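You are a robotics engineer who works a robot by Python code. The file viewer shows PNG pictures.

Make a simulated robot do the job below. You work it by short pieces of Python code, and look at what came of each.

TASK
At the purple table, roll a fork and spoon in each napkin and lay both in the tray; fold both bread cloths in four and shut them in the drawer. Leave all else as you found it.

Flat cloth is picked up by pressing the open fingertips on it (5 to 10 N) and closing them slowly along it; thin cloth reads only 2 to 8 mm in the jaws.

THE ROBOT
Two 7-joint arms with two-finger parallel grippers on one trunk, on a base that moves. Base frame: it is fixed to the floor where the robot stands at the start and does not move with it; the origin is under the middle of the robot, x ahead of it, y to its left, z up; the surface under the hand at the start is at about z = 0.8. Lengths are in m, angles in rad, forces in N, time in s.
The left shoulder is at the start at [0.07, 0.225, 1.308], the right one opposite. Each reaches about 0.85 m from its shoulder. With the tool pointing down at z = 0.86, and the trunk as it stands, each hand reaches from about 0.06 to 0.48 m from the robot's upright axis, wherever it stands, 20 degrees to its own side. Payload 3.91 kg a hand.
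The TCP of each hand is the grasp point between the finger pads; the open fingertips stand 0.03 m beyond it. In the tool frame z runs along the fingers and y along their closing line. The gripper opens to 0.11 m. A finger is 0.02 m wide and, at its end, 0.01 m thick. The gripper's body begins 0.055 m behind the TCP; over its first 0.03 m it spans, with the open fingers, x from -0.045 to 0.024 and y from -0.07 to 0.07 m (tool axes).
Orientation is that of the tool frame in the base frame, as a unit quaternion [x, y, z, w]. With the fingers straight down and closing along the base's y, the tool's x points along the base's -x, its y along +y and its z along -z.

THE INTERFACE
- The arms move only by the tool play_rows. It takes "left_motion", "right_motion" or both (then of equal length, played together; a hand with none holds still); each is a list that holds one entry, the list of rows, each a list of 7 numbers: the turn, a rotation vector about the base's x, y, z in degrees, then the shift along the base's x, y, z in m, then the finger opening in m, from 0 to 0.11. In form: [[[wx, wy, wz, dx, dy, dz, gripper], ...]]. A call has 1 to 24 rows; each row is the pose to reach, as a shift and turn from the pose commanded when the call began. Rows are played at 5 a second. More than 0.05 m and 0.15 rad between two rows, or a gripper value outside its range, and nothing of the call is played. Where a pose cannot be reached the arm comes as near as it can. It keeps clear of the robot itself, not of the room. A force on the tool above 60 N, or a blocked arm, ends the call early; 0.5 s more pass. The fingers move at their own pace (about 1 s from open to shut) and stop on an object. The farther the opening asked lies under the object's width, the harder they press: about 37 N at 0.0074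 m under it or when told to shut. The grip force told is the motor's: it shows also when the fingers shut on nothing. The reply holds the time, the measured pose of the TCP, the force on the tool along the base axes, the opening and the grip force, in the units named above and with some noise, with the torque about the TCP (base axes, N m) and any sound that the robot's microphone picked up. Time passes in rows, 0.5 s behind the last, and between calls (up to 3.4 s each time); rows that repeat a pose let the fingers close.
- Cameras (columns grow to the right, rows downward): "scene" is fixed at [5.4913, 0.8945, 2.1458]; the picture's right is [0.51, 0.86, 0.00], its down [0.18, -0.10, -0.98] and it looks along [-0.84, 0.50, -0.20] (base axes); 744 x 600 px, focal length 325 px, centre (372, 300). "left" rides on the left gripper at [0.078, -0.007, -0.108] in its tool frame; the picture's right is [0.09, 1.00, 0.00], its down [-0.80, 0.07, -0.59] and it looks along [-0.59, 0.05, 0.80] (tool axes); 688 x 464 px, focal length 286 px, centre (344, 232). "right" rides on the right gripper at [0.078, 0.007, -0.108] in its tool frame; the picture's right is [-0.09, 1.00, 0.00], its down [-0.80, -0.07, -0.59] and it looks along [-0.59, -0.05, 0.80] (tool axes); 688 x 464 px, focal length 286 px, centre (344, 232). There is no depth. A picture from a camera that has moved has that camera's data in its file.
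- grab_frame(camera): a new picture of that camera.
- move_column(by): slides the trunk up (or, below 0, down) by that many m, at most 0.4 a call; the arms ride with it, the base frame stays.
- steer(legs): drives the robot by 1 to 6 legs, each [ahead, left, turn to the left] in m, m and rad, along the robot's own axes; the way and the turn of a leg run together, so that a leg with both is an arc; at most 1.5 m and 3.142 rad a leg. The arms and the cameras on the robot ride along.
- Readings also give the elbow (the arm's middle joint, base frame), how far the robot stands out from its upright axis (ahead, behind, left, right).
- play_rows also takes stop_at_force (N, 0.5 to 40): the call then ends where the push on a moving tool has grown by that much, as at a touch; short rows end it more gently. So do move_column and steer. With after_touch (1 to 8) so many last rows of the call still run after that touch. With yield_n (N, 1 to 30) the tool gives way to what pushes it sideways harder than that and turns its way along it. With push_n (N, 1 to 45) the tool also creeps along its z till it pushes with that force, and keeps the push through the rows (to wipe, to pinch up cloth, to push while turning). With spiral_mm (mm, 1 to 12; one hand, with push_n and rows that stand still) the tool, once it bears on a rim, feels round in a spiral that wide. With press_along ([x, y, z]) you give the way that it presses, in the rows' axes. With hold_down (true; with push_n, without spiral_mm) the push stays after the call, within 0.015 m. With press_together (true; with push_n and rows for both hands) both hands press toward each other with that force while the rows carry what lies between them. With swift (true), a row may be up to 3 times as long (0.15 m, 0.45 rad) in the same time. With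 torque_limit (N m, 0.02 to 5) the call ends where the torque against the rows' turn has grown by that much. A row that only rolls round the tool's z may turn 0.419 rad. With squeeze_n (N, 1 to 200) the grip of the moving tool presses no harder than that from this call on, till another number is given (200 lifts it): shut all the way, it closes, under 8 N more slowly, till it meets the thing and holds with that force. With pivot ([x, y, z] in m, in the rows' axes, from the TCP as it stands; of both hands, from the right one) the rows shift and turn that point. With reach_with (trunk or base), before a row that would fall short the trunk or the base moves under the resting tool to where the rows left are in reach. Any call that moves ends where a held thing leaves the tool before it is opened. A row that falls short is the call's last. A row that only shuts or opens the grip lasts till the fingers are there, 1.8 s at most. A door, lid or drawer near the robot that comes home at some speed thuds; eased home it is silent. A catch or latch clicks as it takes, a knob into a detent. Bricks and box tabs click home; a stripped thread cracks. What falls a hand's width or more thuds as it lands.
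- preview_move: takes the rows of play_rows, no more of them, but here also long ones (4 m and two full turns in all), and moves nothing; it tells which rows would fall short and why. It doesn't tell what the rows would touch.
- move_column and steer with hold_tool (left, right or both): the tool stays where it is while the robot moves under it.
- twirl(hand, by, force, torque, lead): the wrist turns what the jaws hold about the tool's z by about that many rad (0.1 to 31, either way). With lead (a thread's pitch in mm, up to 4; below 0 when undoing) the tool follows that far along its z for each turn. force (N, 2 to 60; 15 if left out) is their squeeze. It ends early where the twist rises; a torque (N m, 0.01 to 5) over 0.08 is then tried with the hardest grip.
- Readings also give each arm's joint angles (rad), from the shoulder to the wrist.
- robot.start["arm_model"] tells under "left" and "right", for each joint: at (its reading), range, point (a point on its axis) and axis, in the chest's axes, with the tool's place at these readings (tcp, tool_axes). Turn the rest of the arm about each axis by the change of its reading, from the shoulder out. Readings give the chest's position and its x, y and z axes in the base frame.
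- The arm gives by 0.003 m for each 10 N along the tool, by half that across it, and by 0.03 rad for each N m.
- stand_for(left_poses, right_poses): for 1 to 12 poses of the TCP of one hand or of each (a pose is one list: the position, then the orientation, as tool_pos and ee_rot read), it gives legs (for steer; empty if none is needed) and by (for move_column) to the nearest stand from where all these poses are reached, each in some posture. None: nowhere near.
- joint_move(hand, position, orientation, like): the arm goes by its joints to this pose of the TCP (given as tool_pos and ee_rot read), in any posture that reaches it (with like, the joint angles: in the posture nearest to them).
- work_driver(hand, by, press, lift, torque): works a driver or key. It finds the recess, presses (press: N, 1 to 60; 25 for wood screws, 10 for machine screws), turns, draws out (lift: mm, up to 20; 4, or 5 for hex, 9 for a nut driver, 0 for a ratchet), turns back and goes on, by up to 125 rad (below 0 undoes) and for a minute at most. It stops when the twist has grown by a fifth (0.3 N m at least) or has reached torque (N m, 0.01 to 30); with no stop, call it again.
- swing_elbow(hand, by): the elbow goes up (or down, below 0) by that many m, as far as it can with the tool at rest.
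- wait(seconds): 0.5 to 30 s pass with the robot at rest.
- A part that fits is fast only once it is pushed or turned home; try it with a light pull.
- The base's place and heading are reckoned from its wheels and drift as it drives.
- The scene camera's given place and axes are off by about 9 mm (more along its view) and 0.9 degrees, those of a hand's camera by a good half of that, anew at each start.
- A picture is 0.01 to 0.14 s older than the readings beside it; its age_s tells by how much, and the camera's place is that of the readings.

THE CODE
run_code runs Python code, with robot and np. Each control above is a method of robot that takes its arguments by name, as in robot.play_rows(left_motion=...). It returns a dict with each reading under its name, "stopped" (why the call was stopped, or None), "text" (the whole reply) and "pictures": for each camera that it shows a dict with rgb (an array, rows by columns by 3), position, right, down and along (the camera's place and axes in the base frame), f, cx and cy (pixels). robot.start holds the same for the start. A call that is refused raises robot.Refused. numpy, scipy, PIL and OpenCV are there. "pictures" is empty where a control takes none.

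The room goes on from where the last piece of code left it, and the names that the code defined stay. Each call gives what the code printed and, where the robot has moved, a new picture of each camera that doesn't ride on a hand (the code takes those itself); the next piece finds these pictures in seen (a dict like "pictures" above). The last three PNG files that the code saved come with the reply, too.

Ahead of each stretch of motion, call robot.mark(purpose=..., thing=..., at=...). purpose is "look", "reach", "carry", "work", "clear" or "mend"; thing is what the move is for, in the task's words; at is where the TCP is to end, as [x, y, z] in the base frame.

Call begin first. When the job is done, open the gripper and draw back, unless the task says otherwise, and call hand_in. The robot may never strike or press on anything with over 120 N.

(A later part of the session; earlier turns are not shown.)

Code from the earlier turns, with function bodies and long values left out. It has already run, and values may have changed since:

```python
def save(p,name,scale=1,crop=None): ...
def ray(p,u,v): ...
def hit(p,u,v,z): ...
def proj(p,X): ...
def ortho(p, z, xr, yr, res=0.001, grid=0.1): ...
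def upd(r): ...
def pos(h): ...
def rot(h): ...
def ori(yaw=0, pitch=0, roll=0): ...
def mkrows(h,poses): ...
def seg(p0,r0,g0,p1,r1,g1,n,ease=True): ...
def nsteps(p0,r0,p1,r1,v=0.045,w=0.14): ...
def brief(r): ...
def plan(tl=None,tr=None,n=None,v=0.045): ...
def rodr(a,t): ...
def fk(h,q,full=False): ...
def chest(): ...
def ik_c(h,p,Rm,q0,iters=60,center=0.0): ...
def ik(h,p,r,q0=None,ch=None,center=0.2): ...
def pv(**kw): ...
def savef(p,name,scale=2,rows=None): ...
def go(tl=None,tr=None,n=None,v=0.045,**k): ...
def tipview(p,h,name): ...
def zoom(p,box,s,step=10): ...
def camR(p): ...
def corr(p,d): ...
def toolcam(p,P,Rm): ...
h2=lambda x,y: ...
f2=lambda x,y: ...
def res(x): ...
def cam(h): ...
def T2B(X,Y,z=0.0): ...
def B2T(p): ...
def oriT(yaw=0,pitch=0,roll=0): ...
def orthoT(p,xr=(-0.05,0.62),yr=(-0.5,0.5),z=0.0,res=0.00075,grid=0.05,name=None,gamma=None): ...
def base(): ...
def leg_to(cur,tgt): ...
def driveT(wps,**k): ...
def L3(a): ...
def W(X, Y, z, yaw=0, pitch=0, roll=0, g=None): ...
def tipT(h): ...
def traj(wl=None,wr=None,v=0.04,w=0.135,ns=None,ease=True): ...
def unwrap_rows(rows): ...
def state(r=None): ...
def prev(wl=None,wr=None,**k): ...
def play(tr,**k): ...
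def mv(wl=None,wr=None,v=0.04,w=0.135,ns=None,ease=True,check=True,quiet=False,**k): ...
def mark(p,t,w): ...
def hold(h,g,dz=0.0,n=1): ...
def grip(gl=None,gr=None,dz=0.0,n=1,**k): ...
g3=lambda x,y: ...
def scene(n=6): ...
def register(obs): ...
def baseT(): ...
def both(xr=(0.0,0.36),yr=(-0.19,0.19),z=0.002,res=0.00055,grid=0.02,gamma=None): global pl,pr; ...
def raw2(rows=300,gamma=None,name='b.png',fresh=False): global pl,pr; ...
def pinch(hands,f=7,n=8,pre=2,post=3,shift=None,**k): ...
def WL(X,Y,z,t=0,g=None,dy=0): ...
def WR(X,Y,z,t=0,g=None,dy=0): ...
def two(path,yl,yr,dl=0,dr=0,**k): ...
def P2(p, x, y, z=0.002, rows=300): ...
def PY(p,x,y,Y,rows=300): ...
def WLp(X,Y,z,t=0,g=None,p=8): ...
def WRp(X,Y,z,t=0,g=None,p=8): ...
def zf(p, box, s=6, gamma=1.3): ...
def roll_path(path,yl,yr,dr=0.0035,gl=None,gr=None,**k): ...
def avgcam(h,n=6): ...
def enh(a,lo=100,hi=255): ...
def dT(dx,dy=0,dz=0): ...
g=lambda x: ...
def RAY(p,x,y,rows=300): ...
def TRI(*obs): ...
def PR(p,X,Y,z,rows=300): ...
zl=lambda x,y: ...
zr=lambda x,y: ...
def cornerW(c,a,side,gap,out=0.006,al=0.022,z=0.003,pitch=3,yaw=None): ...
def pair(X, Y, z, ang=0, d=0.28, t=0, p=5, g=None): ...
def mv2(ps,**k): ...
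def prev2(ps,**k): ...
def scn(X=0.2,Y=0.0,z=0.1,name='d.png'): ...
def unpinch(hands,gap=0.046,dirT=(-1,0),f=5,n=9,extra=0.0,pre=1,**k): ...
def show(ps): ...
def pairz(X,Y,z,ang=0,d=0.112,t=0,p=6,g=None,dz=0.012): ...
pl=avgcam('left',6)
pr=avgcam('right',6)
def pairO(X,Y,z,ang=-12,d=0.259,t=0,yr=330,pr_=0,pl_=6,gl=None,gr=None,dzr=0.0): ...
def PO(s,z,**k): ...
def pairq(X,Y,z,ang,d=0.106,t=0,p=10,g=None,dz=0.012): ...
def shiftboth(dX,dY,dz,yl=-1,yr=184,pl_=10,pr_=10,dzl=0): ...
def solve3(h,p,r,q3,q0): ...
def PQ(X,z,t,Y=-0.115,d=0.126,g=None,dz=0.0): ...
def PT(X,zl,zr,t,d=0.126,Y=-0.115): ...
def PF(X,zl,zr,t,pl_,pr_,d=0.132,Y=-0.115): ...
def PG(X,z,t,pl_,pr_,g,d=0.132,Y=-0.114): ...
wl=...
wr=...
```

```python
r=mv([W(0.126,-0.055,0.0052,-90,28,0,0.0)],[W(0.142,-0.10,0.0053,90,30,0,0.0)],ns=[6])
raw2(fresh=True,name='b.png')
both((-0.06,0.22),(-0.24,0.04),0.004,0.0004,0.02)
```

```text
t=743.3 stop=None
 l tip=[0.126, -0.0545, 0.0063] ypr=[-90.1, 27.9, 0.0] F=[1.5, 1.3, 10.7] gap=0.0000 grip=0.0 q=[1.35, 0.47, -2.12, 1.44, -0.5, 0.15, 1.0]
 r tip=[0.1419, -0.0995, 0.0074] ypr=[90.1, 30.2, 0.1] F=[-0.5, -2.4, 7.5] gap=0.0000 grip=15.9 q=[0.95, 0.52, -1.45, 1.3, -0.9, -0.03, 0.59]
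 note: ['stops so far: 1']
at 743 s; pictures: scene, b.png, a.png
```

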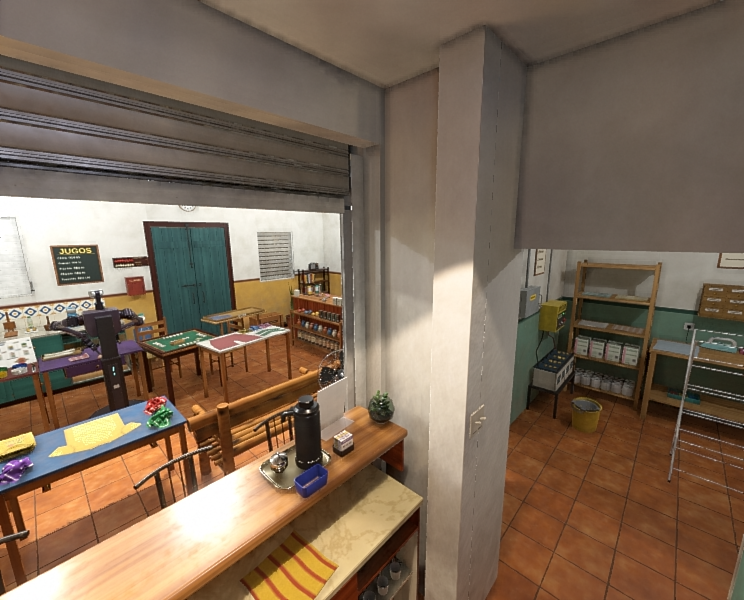

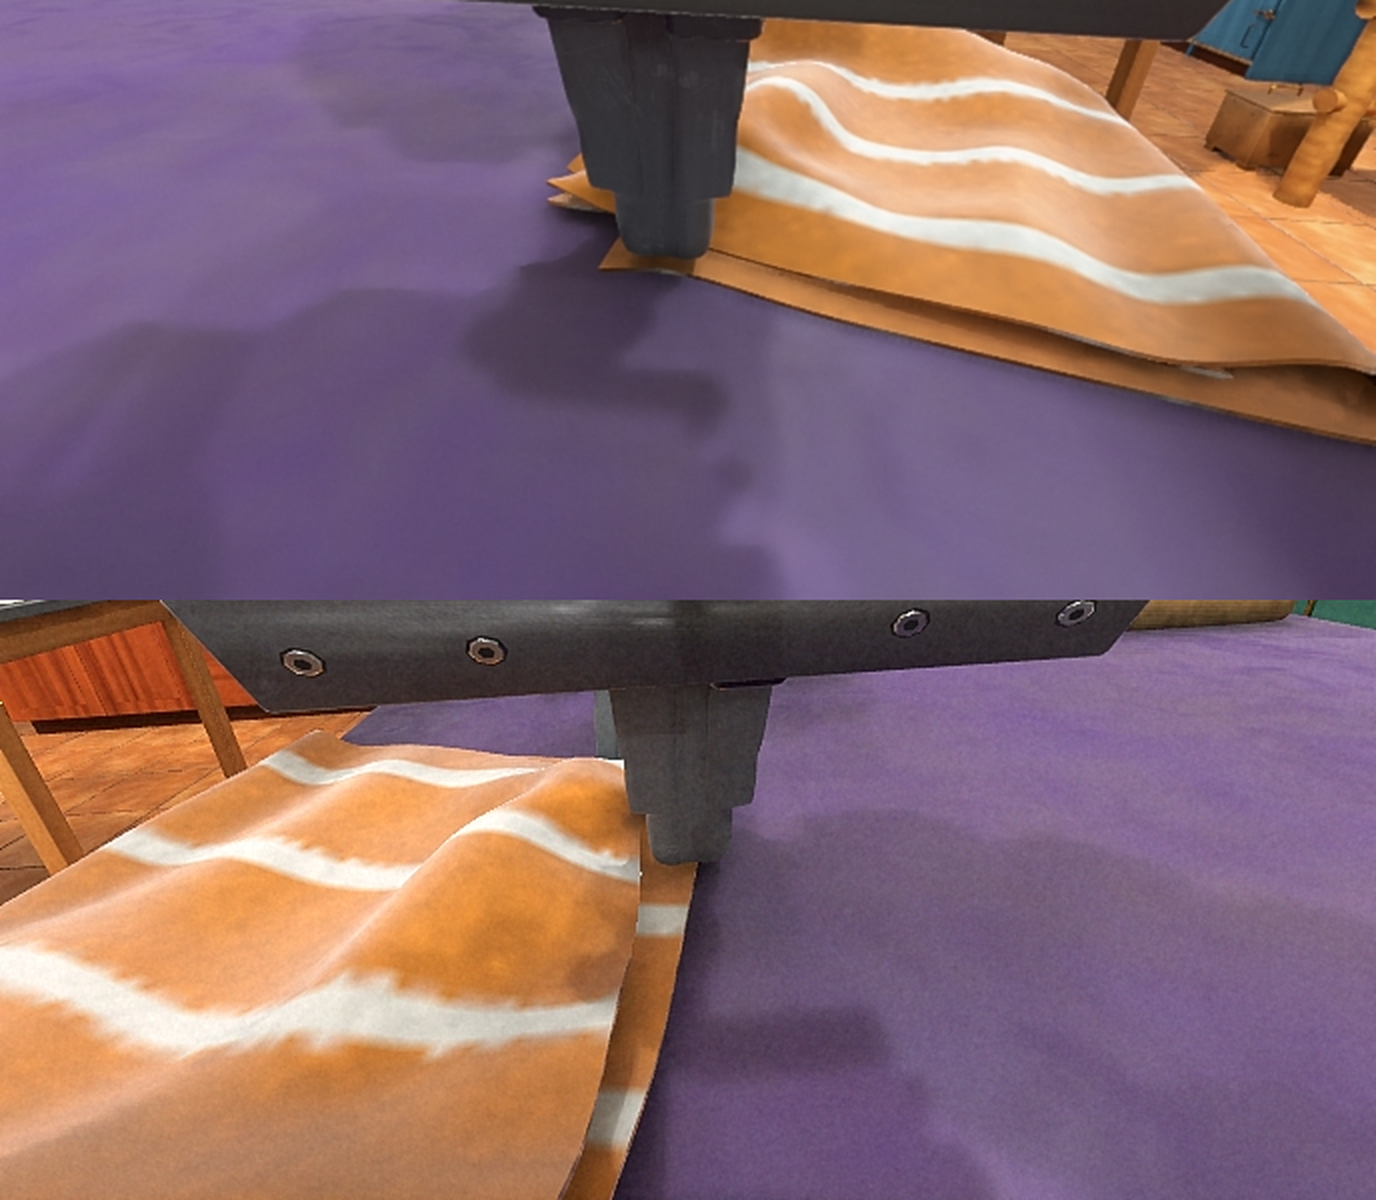

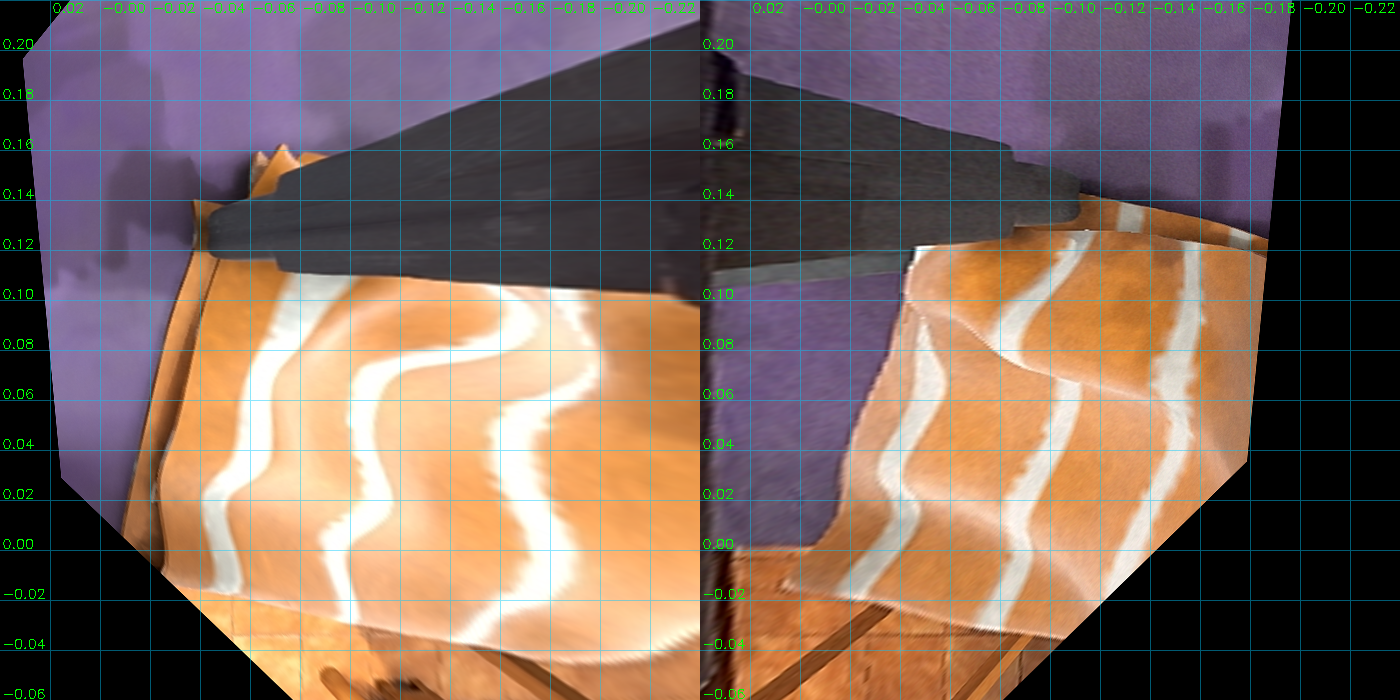

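```python
a=[W(0.126,-0.05,0.03,-90,26,0,0.0),W(0.11,-0.02,0.085,-90,15,0,0.0)]
b=[W(0.144,-0.102,0.03,90,28,0,0.0),W(0.12,-0.16,0.085,90,15,0,0.0)]
mark('clear','orange bread cloth',a[-1])
r=mv(a,b)
raw2(fresh=True,name='b.png')
both((-0.08,0.24),(-0.26,0.06),0.004,0.00045,0.02)
```

```text
t=744.6 stop=None
 l tip=[0.1116, -0.0197, 0.0816] ypr=[-90.0, 15.0, 0.2] F=[-1.2, 1.2, 1.0] gap=0.0000 grip=0.1 q=[1.59, 0.51, -2.11, 1.71, -0.8, 0.04, 1.18]
 r tip=[0.1197, -0.1622, 0.0801] ypr=[89.5, 14.7, -0.0] F=[-1.0, -1.8, -1.1] gap=0.0000 grip=16.2 q=[1.1, 0.65, -1.43, 1.62, -1.22, -0.22, 0.86]
 note: ['stops so far: 1']
at 745 s; pictures: scene, b.png, a.png
```

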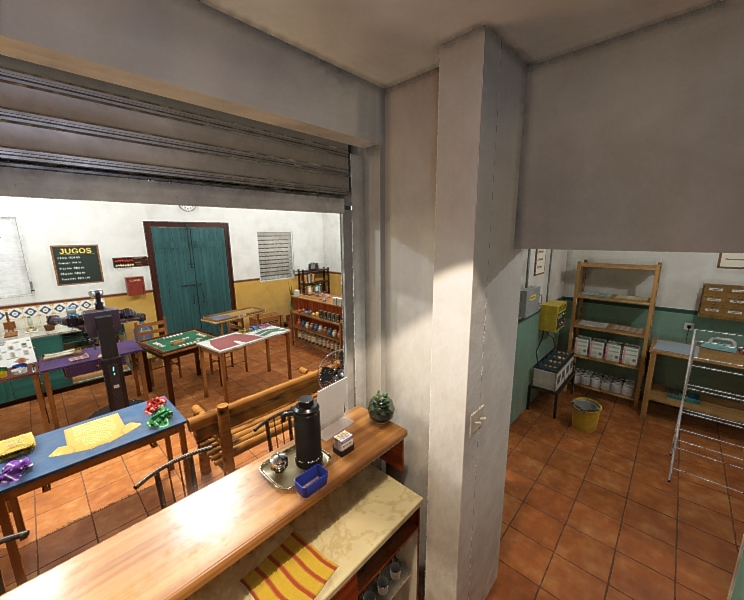

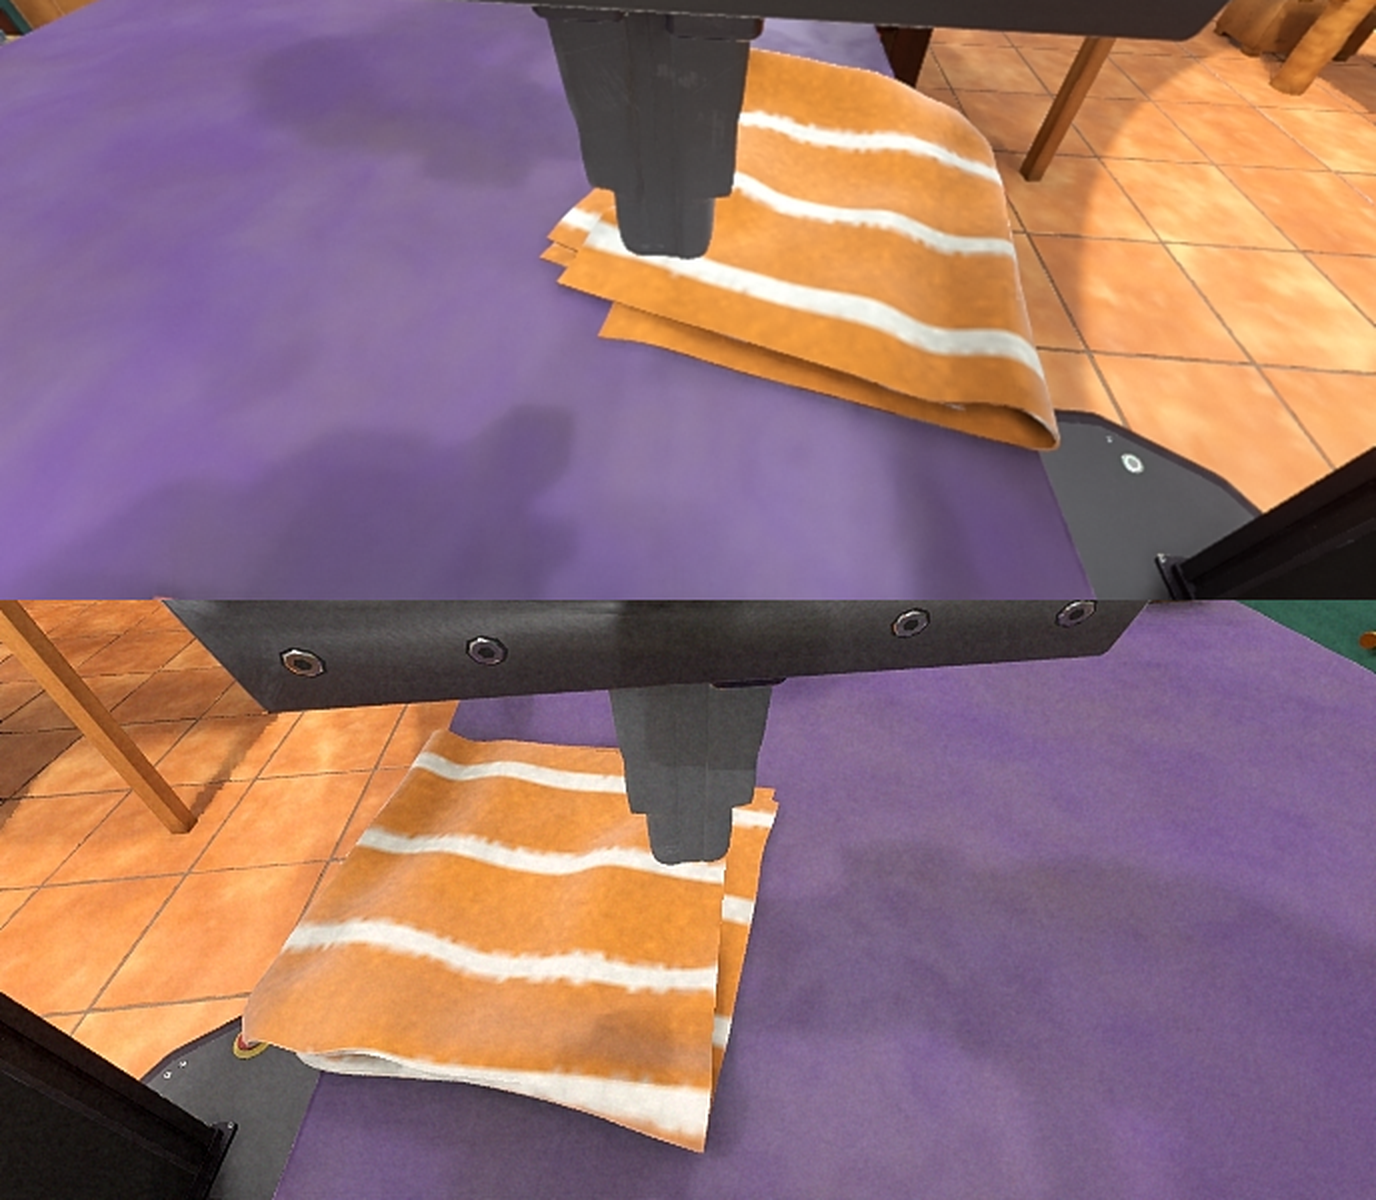

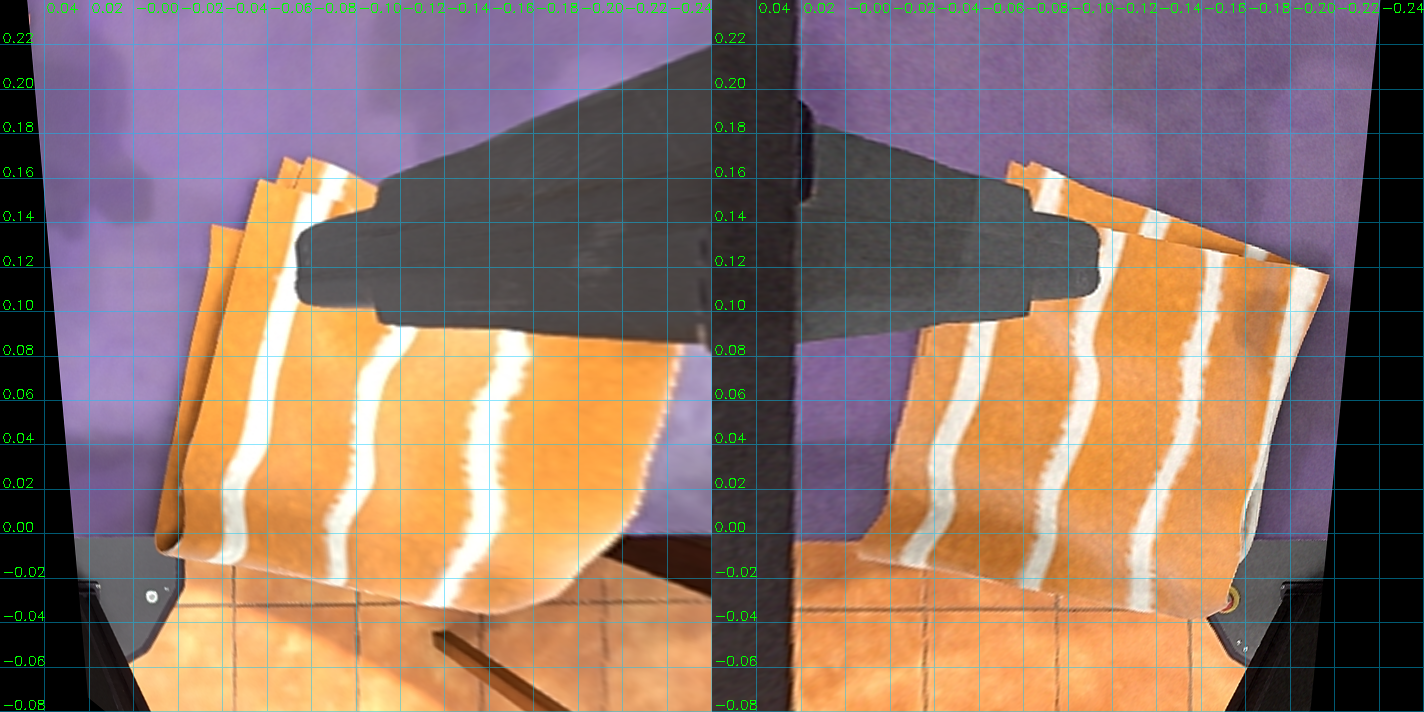

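```python
for n,(x,y,z) in dict(bot=(598,336,0.001),top=(558,282,0.006),i1=(540,258,0.002),i2=(547,237,0.004)).items(): print(n,P2(pl,x,y,z))
for n,(x,y,z) in dict(i2=(778,800,0.004),bfar1=(757,895,0.004),bfar2=(735,1015,0.004),afar1=(724,870,0.006),afar2=(716,985,0.006),ffc=(704,1150,0.006)).items(): print(n,P2(pr,x,y-600,z) if False else P2(pr,x,y,z))
```

```text
bot [ 0.1399 -0.037   0.001 ]
top [ 0.1586 -0.0551  0.006 ]
i1 [ 0.1702 -0.069   0.002 ]
i2 [ 0.1697 -0.0785  0.004 ]
i2 [ 0.1676 -0.0817  0.004 ]
bfar1 [ 0.1478 -0.1333  0.004 ]
bfar2 [ 0.1315 -0.1799  0.004 ]
afar1 [ 0.1361 -0.121   0.006 ]
afar2 [ 0.1264 -0.1698  0.006 ]
ffc [ 0.1167 -0.2175  0.006 ]
at 745 s; pictures: none, as the robot has not moved
```

```python
for pl_,pr_ in ((28,30),(28,36),(32,40)):
    wl=[W(0.127,-0.047,0.035,-103,pl_,0,0.0),W(0.127,-0.047,0.005,-103,pl_,0,0.0),W(0.138,-0.078,0.005,-103,pl_,0,0.0)]
    wr=[W(0.154,-0.118,0.035,77,pr_,0,0.0),W(0.154,-0.116,0.0055,77,pr_,0,0.0),W(0.154,-0.116,0.0055,77,pr_,0,0.0)]
    print(pl_,pr_,prev(wl,wr,ns=[None,None,8]))
```

```text
28 30 (13, 'every row is in reach')
28 36 (13, 'every row is in reach')
32 40 (14, 'every row is in reach')
at 745 s; pictures: scene
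```

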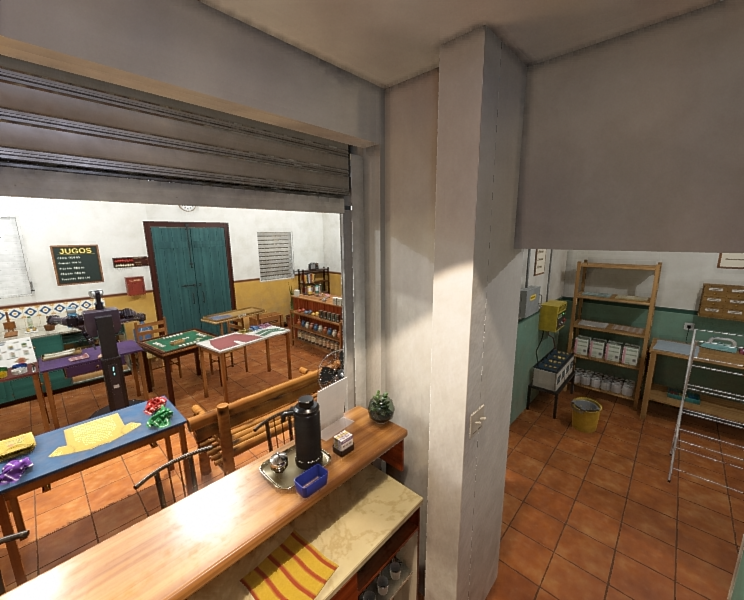

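```python
pl_,pr_=32,36
wl=[W(0.126,-0.048,0.03,-103,pl_,0,0.0),W(0.126,-0.048,0.0056,-103,pl_,0,0.0),W(0.139,-0.076,0.0056,-103,pl_,0,0.0)]
wr=[W(0.160,-0.104,0.03,77,pr_,0,0.0),W(0.160,-0.102,0.006,77,pr_,0,0.0),W(0.160,-0.102,0.006,77,pr_,0,0.0)]
n,t=prev(wl,wr,ns=[None,None,8]); print(t)
if 'every row' in t:
    mark('work','orange bread cloth',wl[-1])
    r=mv(wl[:2],wr[:2],ns=[None,3])
    raw2(fresh=True,name='b.png')
```

```text
every row is in reach
t=746.5 stop=None
 l tip=[0.1256, -0.0485, 0.007] ypr=[-103.0, 31.8, 0.0] F=[-1.8, 2.1, 7.0] gap=0.0000 grip=0.1 q=[1.36, 0.44, -2.16, 1.35, -0.49, 0.36, 0.78]
 r tip=[0.1601, -0.1013, 0.0081] ypr=[77.4, 35.8, -0.3] F=[-2.0, -1.5, 6.1] gap=0.0000 grip=15.3 q=[0.86, 0.6, -1.4, 1.38, -0.72, -0.06, 0.71]
 note: ['stops so far: 1']
at 747 s; pictures: scene, b.png
```

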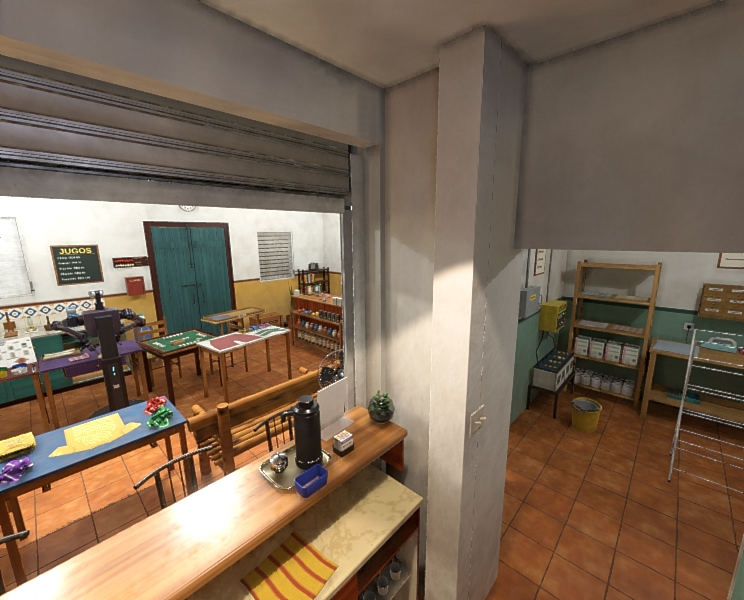

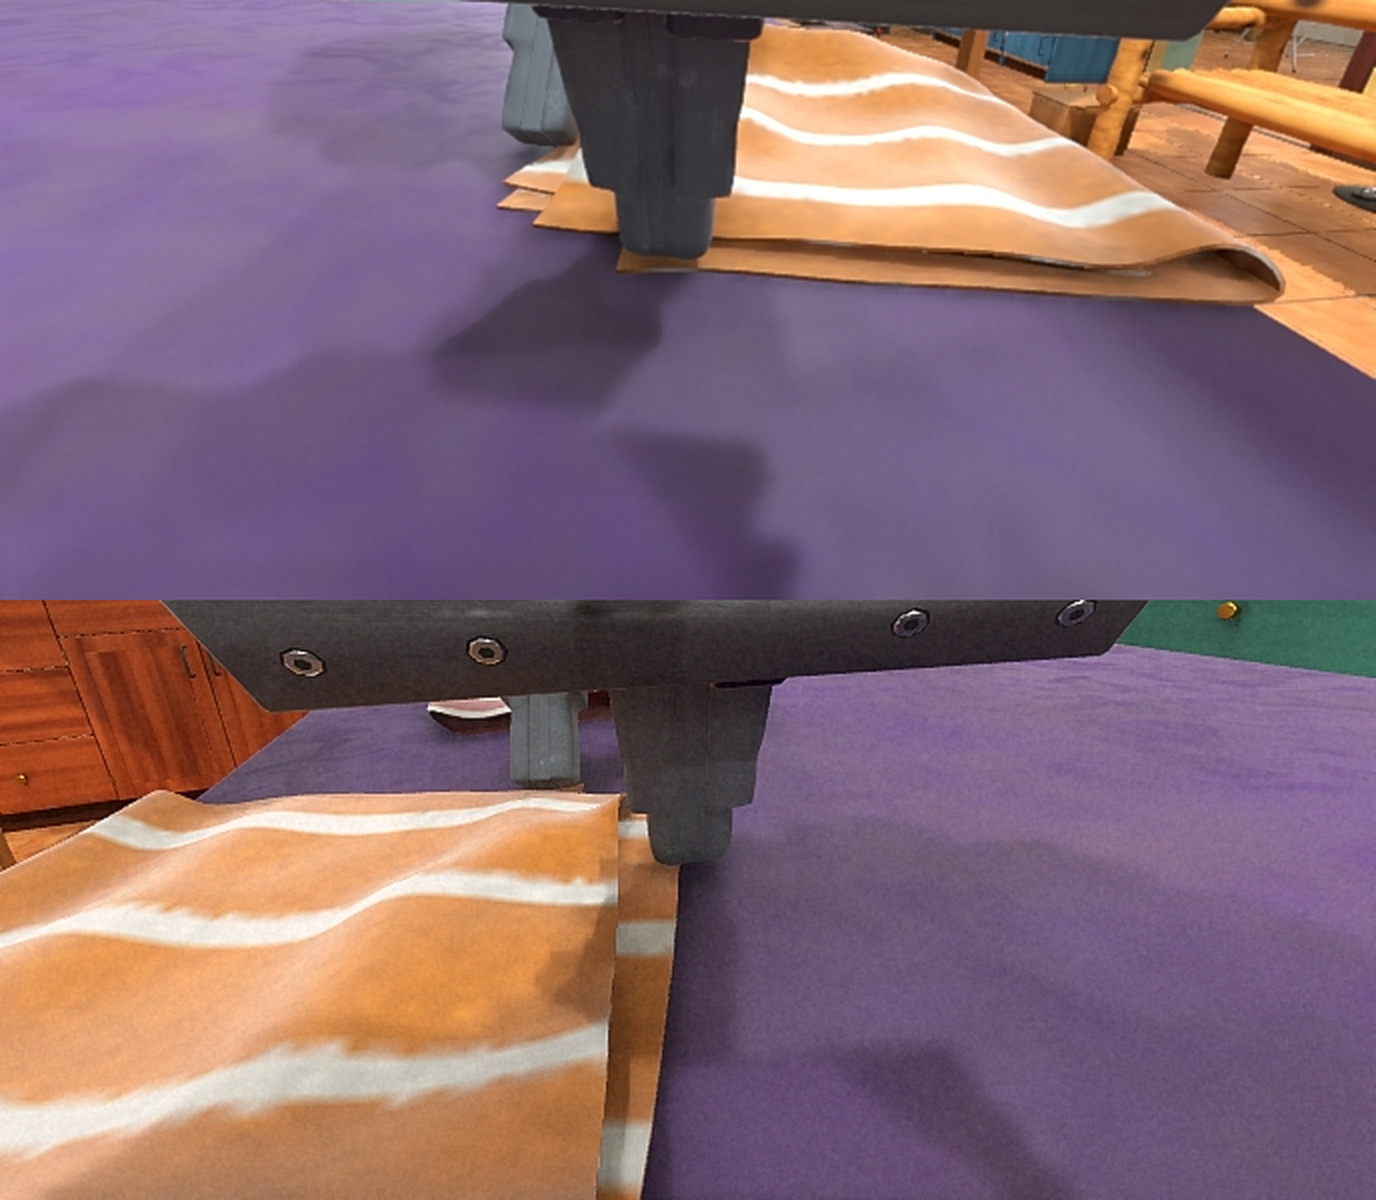

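```python
r=mv([W(0.135,-0.066,0.0056,-103,32,0,0.0)],[W(0.160,-0.102,0.006,77,36,0,0.0)],ns=[7])
raw2(fresh=True,name='b.png')
```

```text
t=748.5 stop=None
 l tip=[0.1353, -0.0654, 0.0069] ypr=[-103.0, 31.9, -0.1] F=[-0.1, -0.4, 8.2] gap=0.0000 grip=0.1 q=[1.35, 0.38, -2.14, 1.28, -0.5, 0.39, 0.79]
 r tip=[0.1602, -0.1015, 0.008] ypr=[76.5, 36.4, 0.5] F=[-0.9, -1.1, 5.7] gap=0.0000 grip=16.8 q=[0.86, 0.6, -1.39, 1.37, -0.72, -0.04, 0.72]
 note: ['stops so far: 1']
at 749 s; pictures: scene, b.png
```

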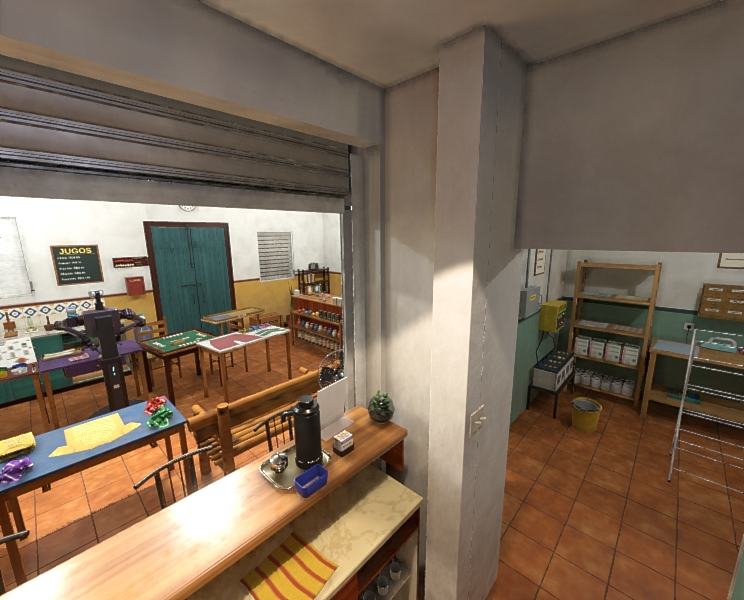

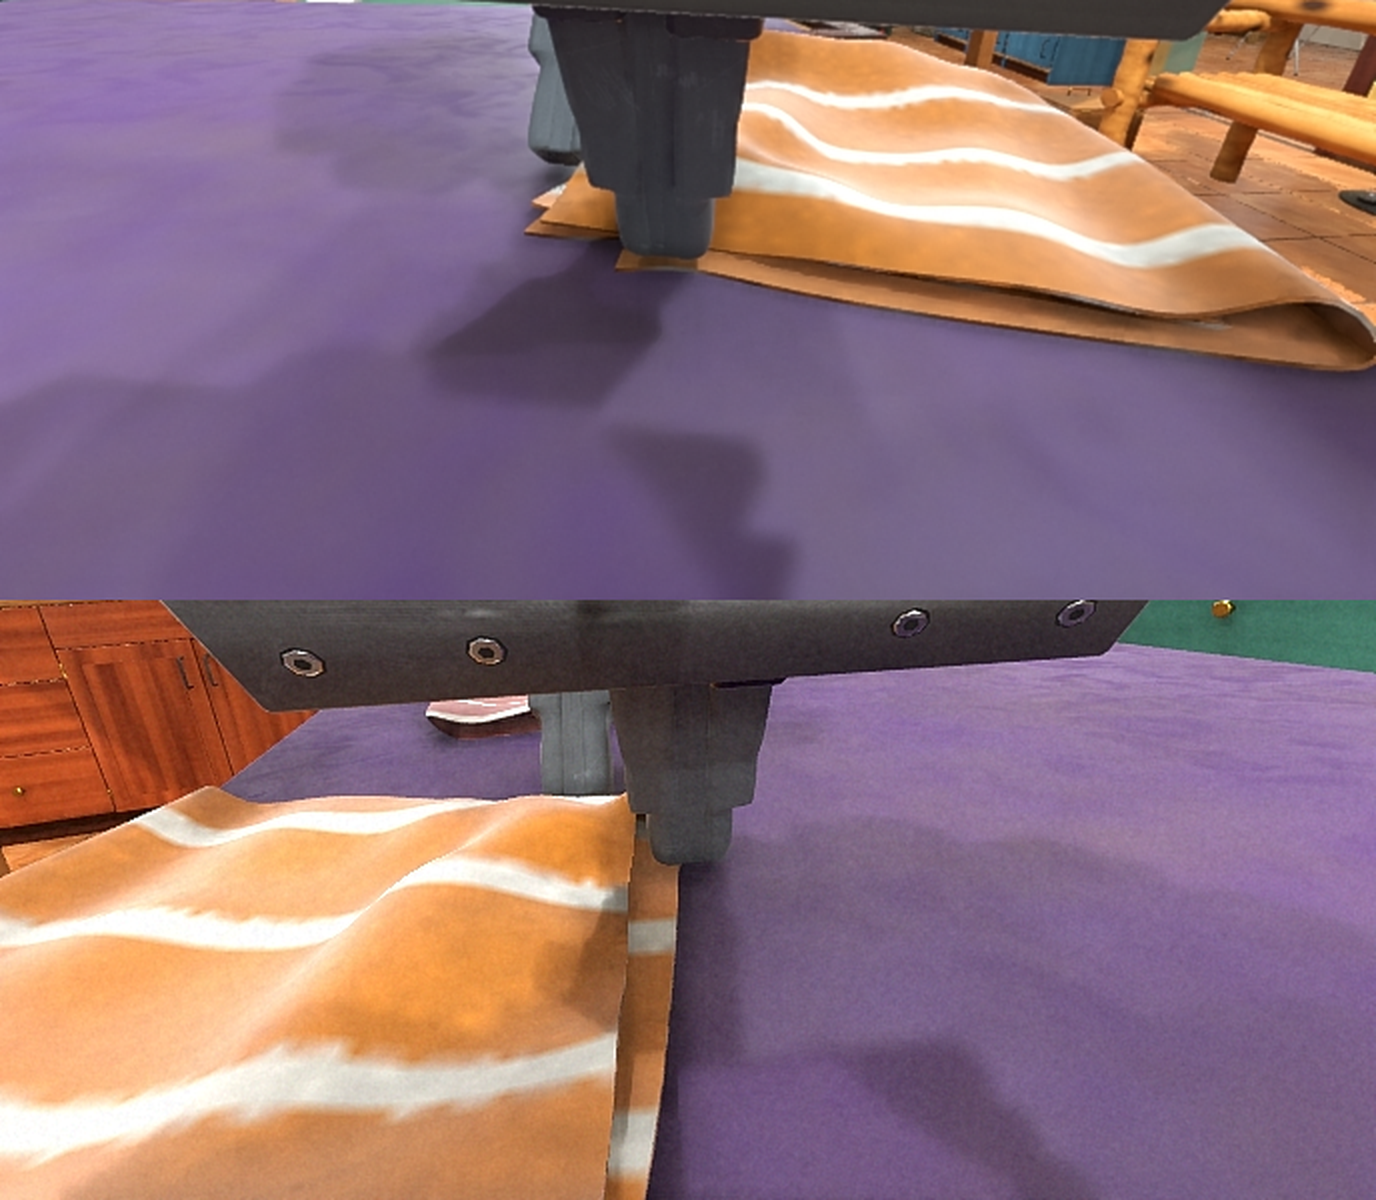

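```python
def fing(w):
    p,r,g=w; out=[]
    for s in (1,-1):
        c=p+r.apply([0,s*(g/2+0.005),0.03]); e=c+r.apply([0.008,0,0])
        out.append(np.round(B2T(e),4))
    return out
for ro in (0,8,-8): print(ro,fing(W(0.16,-0.11,0.02,72,36,ro,0.02)))
def RF(X,Y,z,yaw,pitch,dh,g):
    # right hand: outer tip edge of the FAR finger at X,Y,z; near finger dh higher
    best=None
    for ro in np.arange(-25,25,0.1):
        f=sorted(fing(W(0,0,0,yaw,pitch,ro,g)),key=lambda a:-a[0])
        e=abs(f[1][2]-f[0][2]-dh)
        if best is None or e<best[0]: best=(e,ro,f[0])
    _,ro,f=best
    return W(X-f[0],Y-f[1],z-f[2],yaw,pitch,ro,g)
w=RF(0.162,-0.125,0.022,71,36,0.005,0.02); print(fing(w))
print(prev(None,[W(0.161,-0.105,0.02,77,36,0,0.0),w]))
print('now',fing((pos('right'),rot('right'),0.0)),fing((pos('left'),rot('left'),0.0)))
```

```text
0 [array([ 0.1437, -0.1115,  0.0153]), array([ 0.1723, -0.1208,  0.0153])]
8 [array([ 0.1435, -0.1127,  0.017 ]), array([ 0.1725, -0.1196,  0.0136])]
-8 [array([ 0.1443, -0.1104,  0.0136]), array([ 0.1717, -0.1219,  0.017 ])]
[array([ 0.133 , -0.1188,  0.027 ]), array([ 0.162, -0.125,  0.022])]
(2, 'every row is in reach')
now [array([ 0.1538, -0.1066,  0.0033]), array([ 0.1635, -0.1089,  0.0033])] [array([ 0.1417, -0.06  ,  0.0027]), array([ 0.132 , -0.0577,  0.0027])]
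at 749 s; pictures: scene
```

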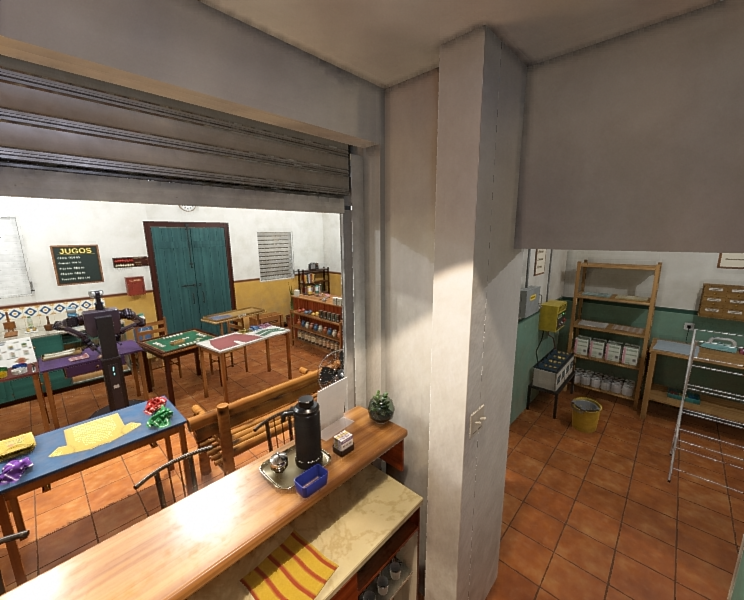

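```python
mark('mend','orange bread cloth',w)
r=mv(None,[W(0.161,-0.106,0.022,77,36,0,0.0),w],ns=[2,2])
raw2(fresh=True,name='b.png')
both((-0.06,0.22),(-0.26,0.02),0.004,0.0004,0.02)
```

```text
t=750.0 stop=None
 l tip=[0.1356, -0.0658, 0.007] ypr=[-103.0, 32.1, -0.1] F=[0.5, -0.1, 9.1] gap=0.0000 grip=0.0 q=[1.35, 0.38, -2.14, 1.28, -0.5, 0.39, 0.79]
 r tip=[0.1495, -0.117, 0.0253] ypr=[71.1, 35.6, 11.6] F=[-0.2, -1.9, -1.7] gap=0.0198 grip=0.0 q=[0.9, 0.6, -1.36, 1.32, -0.89, 0.09, 0.78]
 note: ['stops so far: 1']
at 750 s; pictures: scene, b.png, a.png
```

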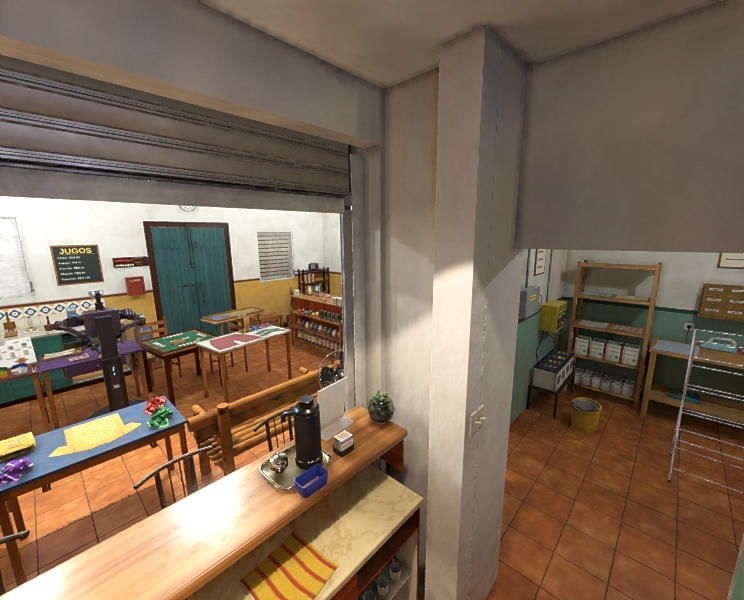

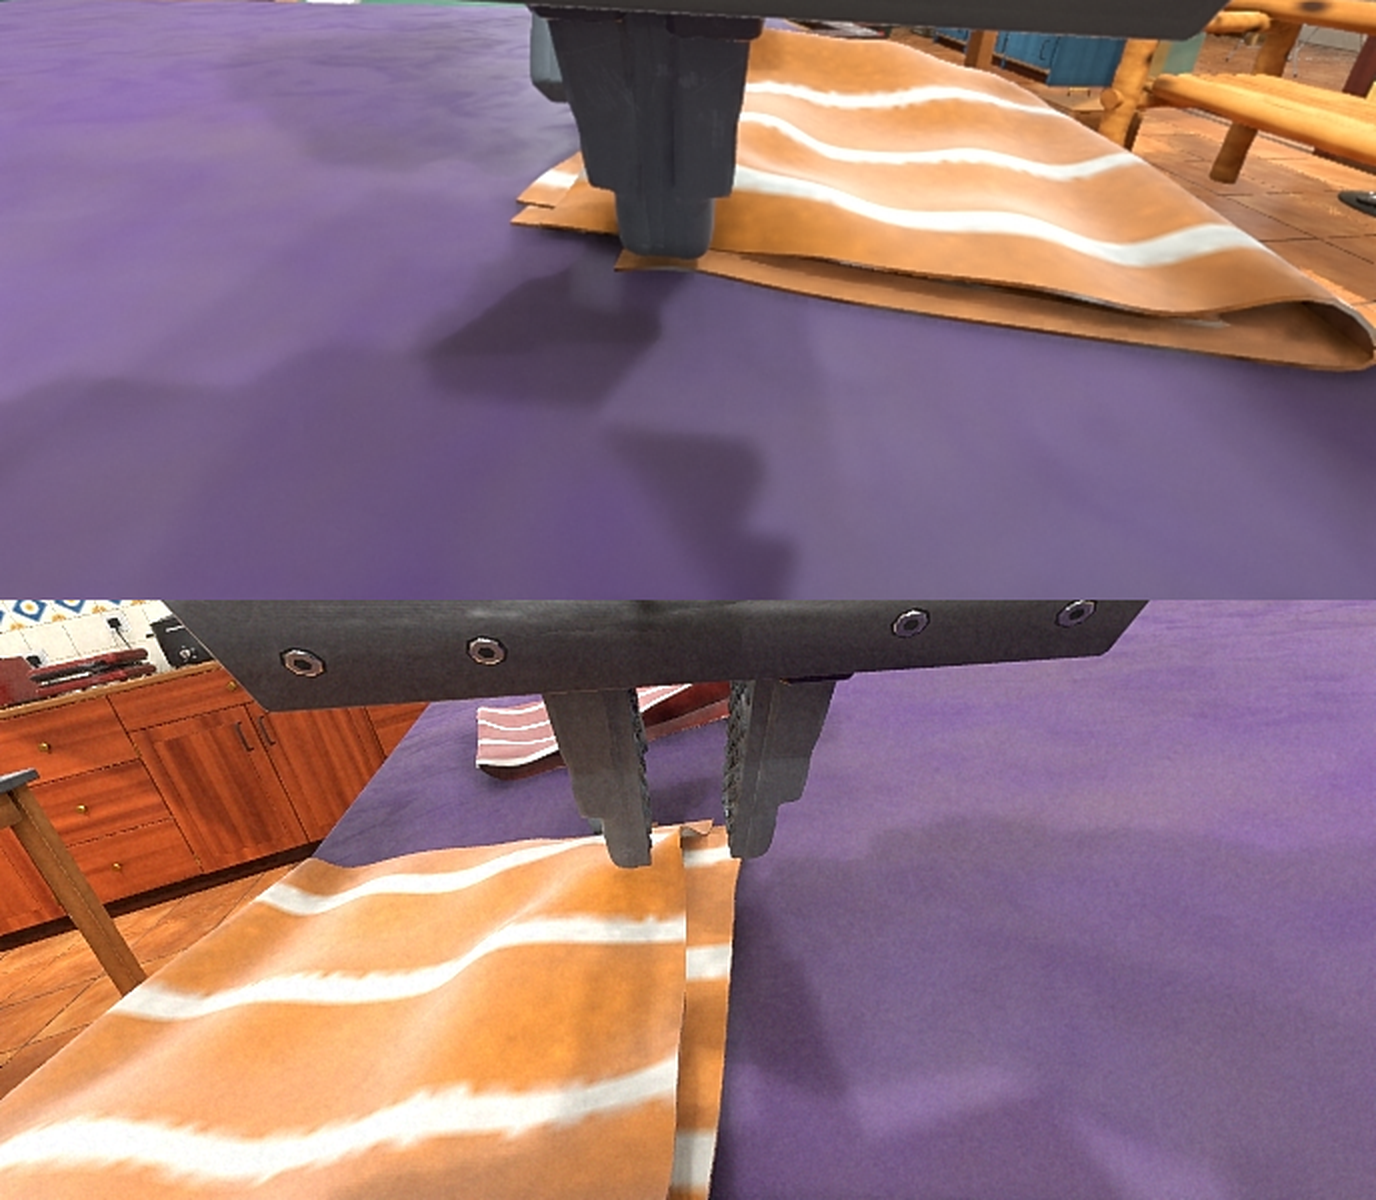

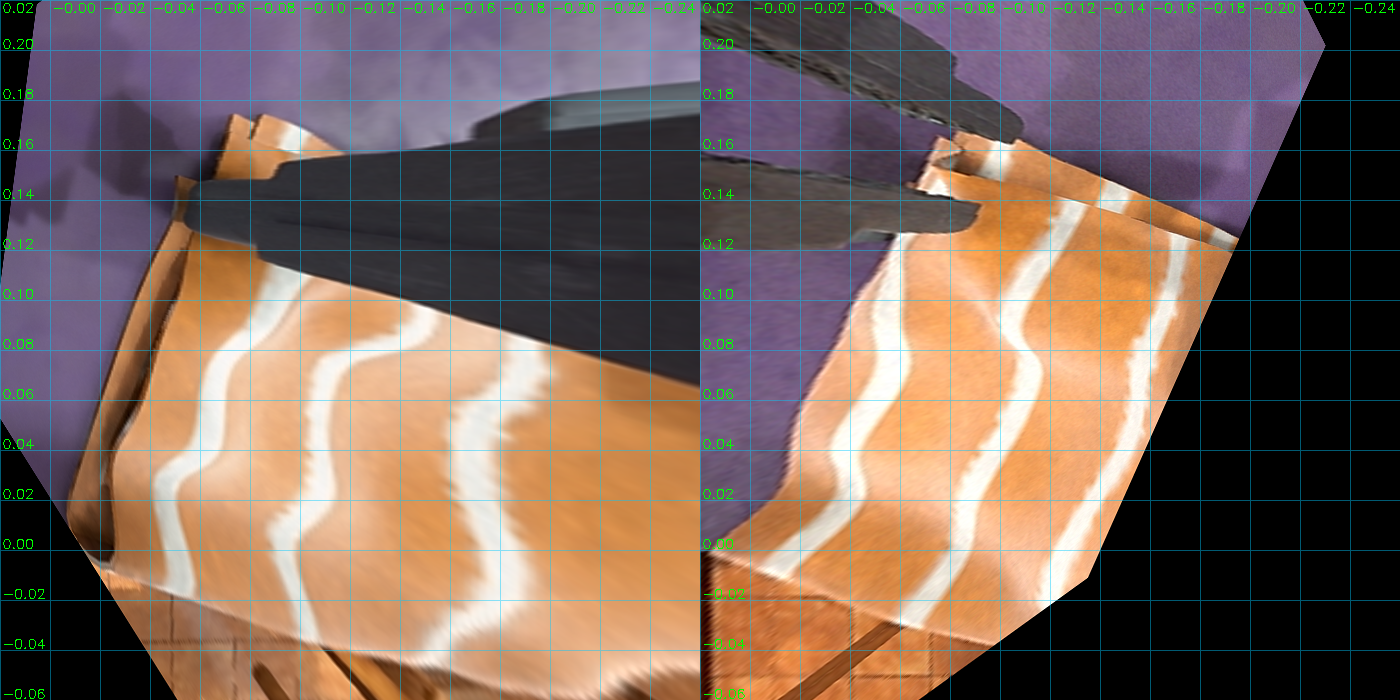

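```python
wr=[RF(0.154,-0.122,0.0018,71,36,0.005,0.02),RF(0.141,-0.107,0.0018,71,36,0.005,0.02),RF(0.141,-0.107,0.0012,71,36,0.0008,0.02)]
n,t=prev(None,wr,ns=[3,7,3]); print(t)
if 'every row' in t:
    mark('work','orange bread cloth',wr[-1])
    r=mv(None,wr,ns=[3,7,3])
    print(fing((pos('right'),rot('right'),0.02)))
    raw2(fresh=True,name='b.png')
    both((-0.06,0.22),(-0.26,0.02),0.004,0.0004,0.02)
```

```text
every row is in reach
t=753.0 stop=None
 l tip=[0.1355, -0.0657, 0.0069] ypr=[-103.0, 31.9, -0.1] F=[-0.3, -0.4, 8.1] gap=0.0000 grip=0.2 q=[1.35, 0.38, -2.14, 1.28, -0.5, 0.39, 0.79]
 r tip=[0.129, -0.0963, 0.0097] ypr=[71.3, 36.3, 1.8] F=[-2.8, 0.5, 7.6] gap=0.0198 grip=0.1 q=[0.78, 0.65, -1.36, 1.52, -0.68, -0.16, 0.8]
 note: ['stops so far: 1']
[array([ 0.1126, -0.0978,  0.0054]), array([ 0.1412, -0.1069,  0.0046])]
at 753 s; pictures: scene, b.png, a.png
```

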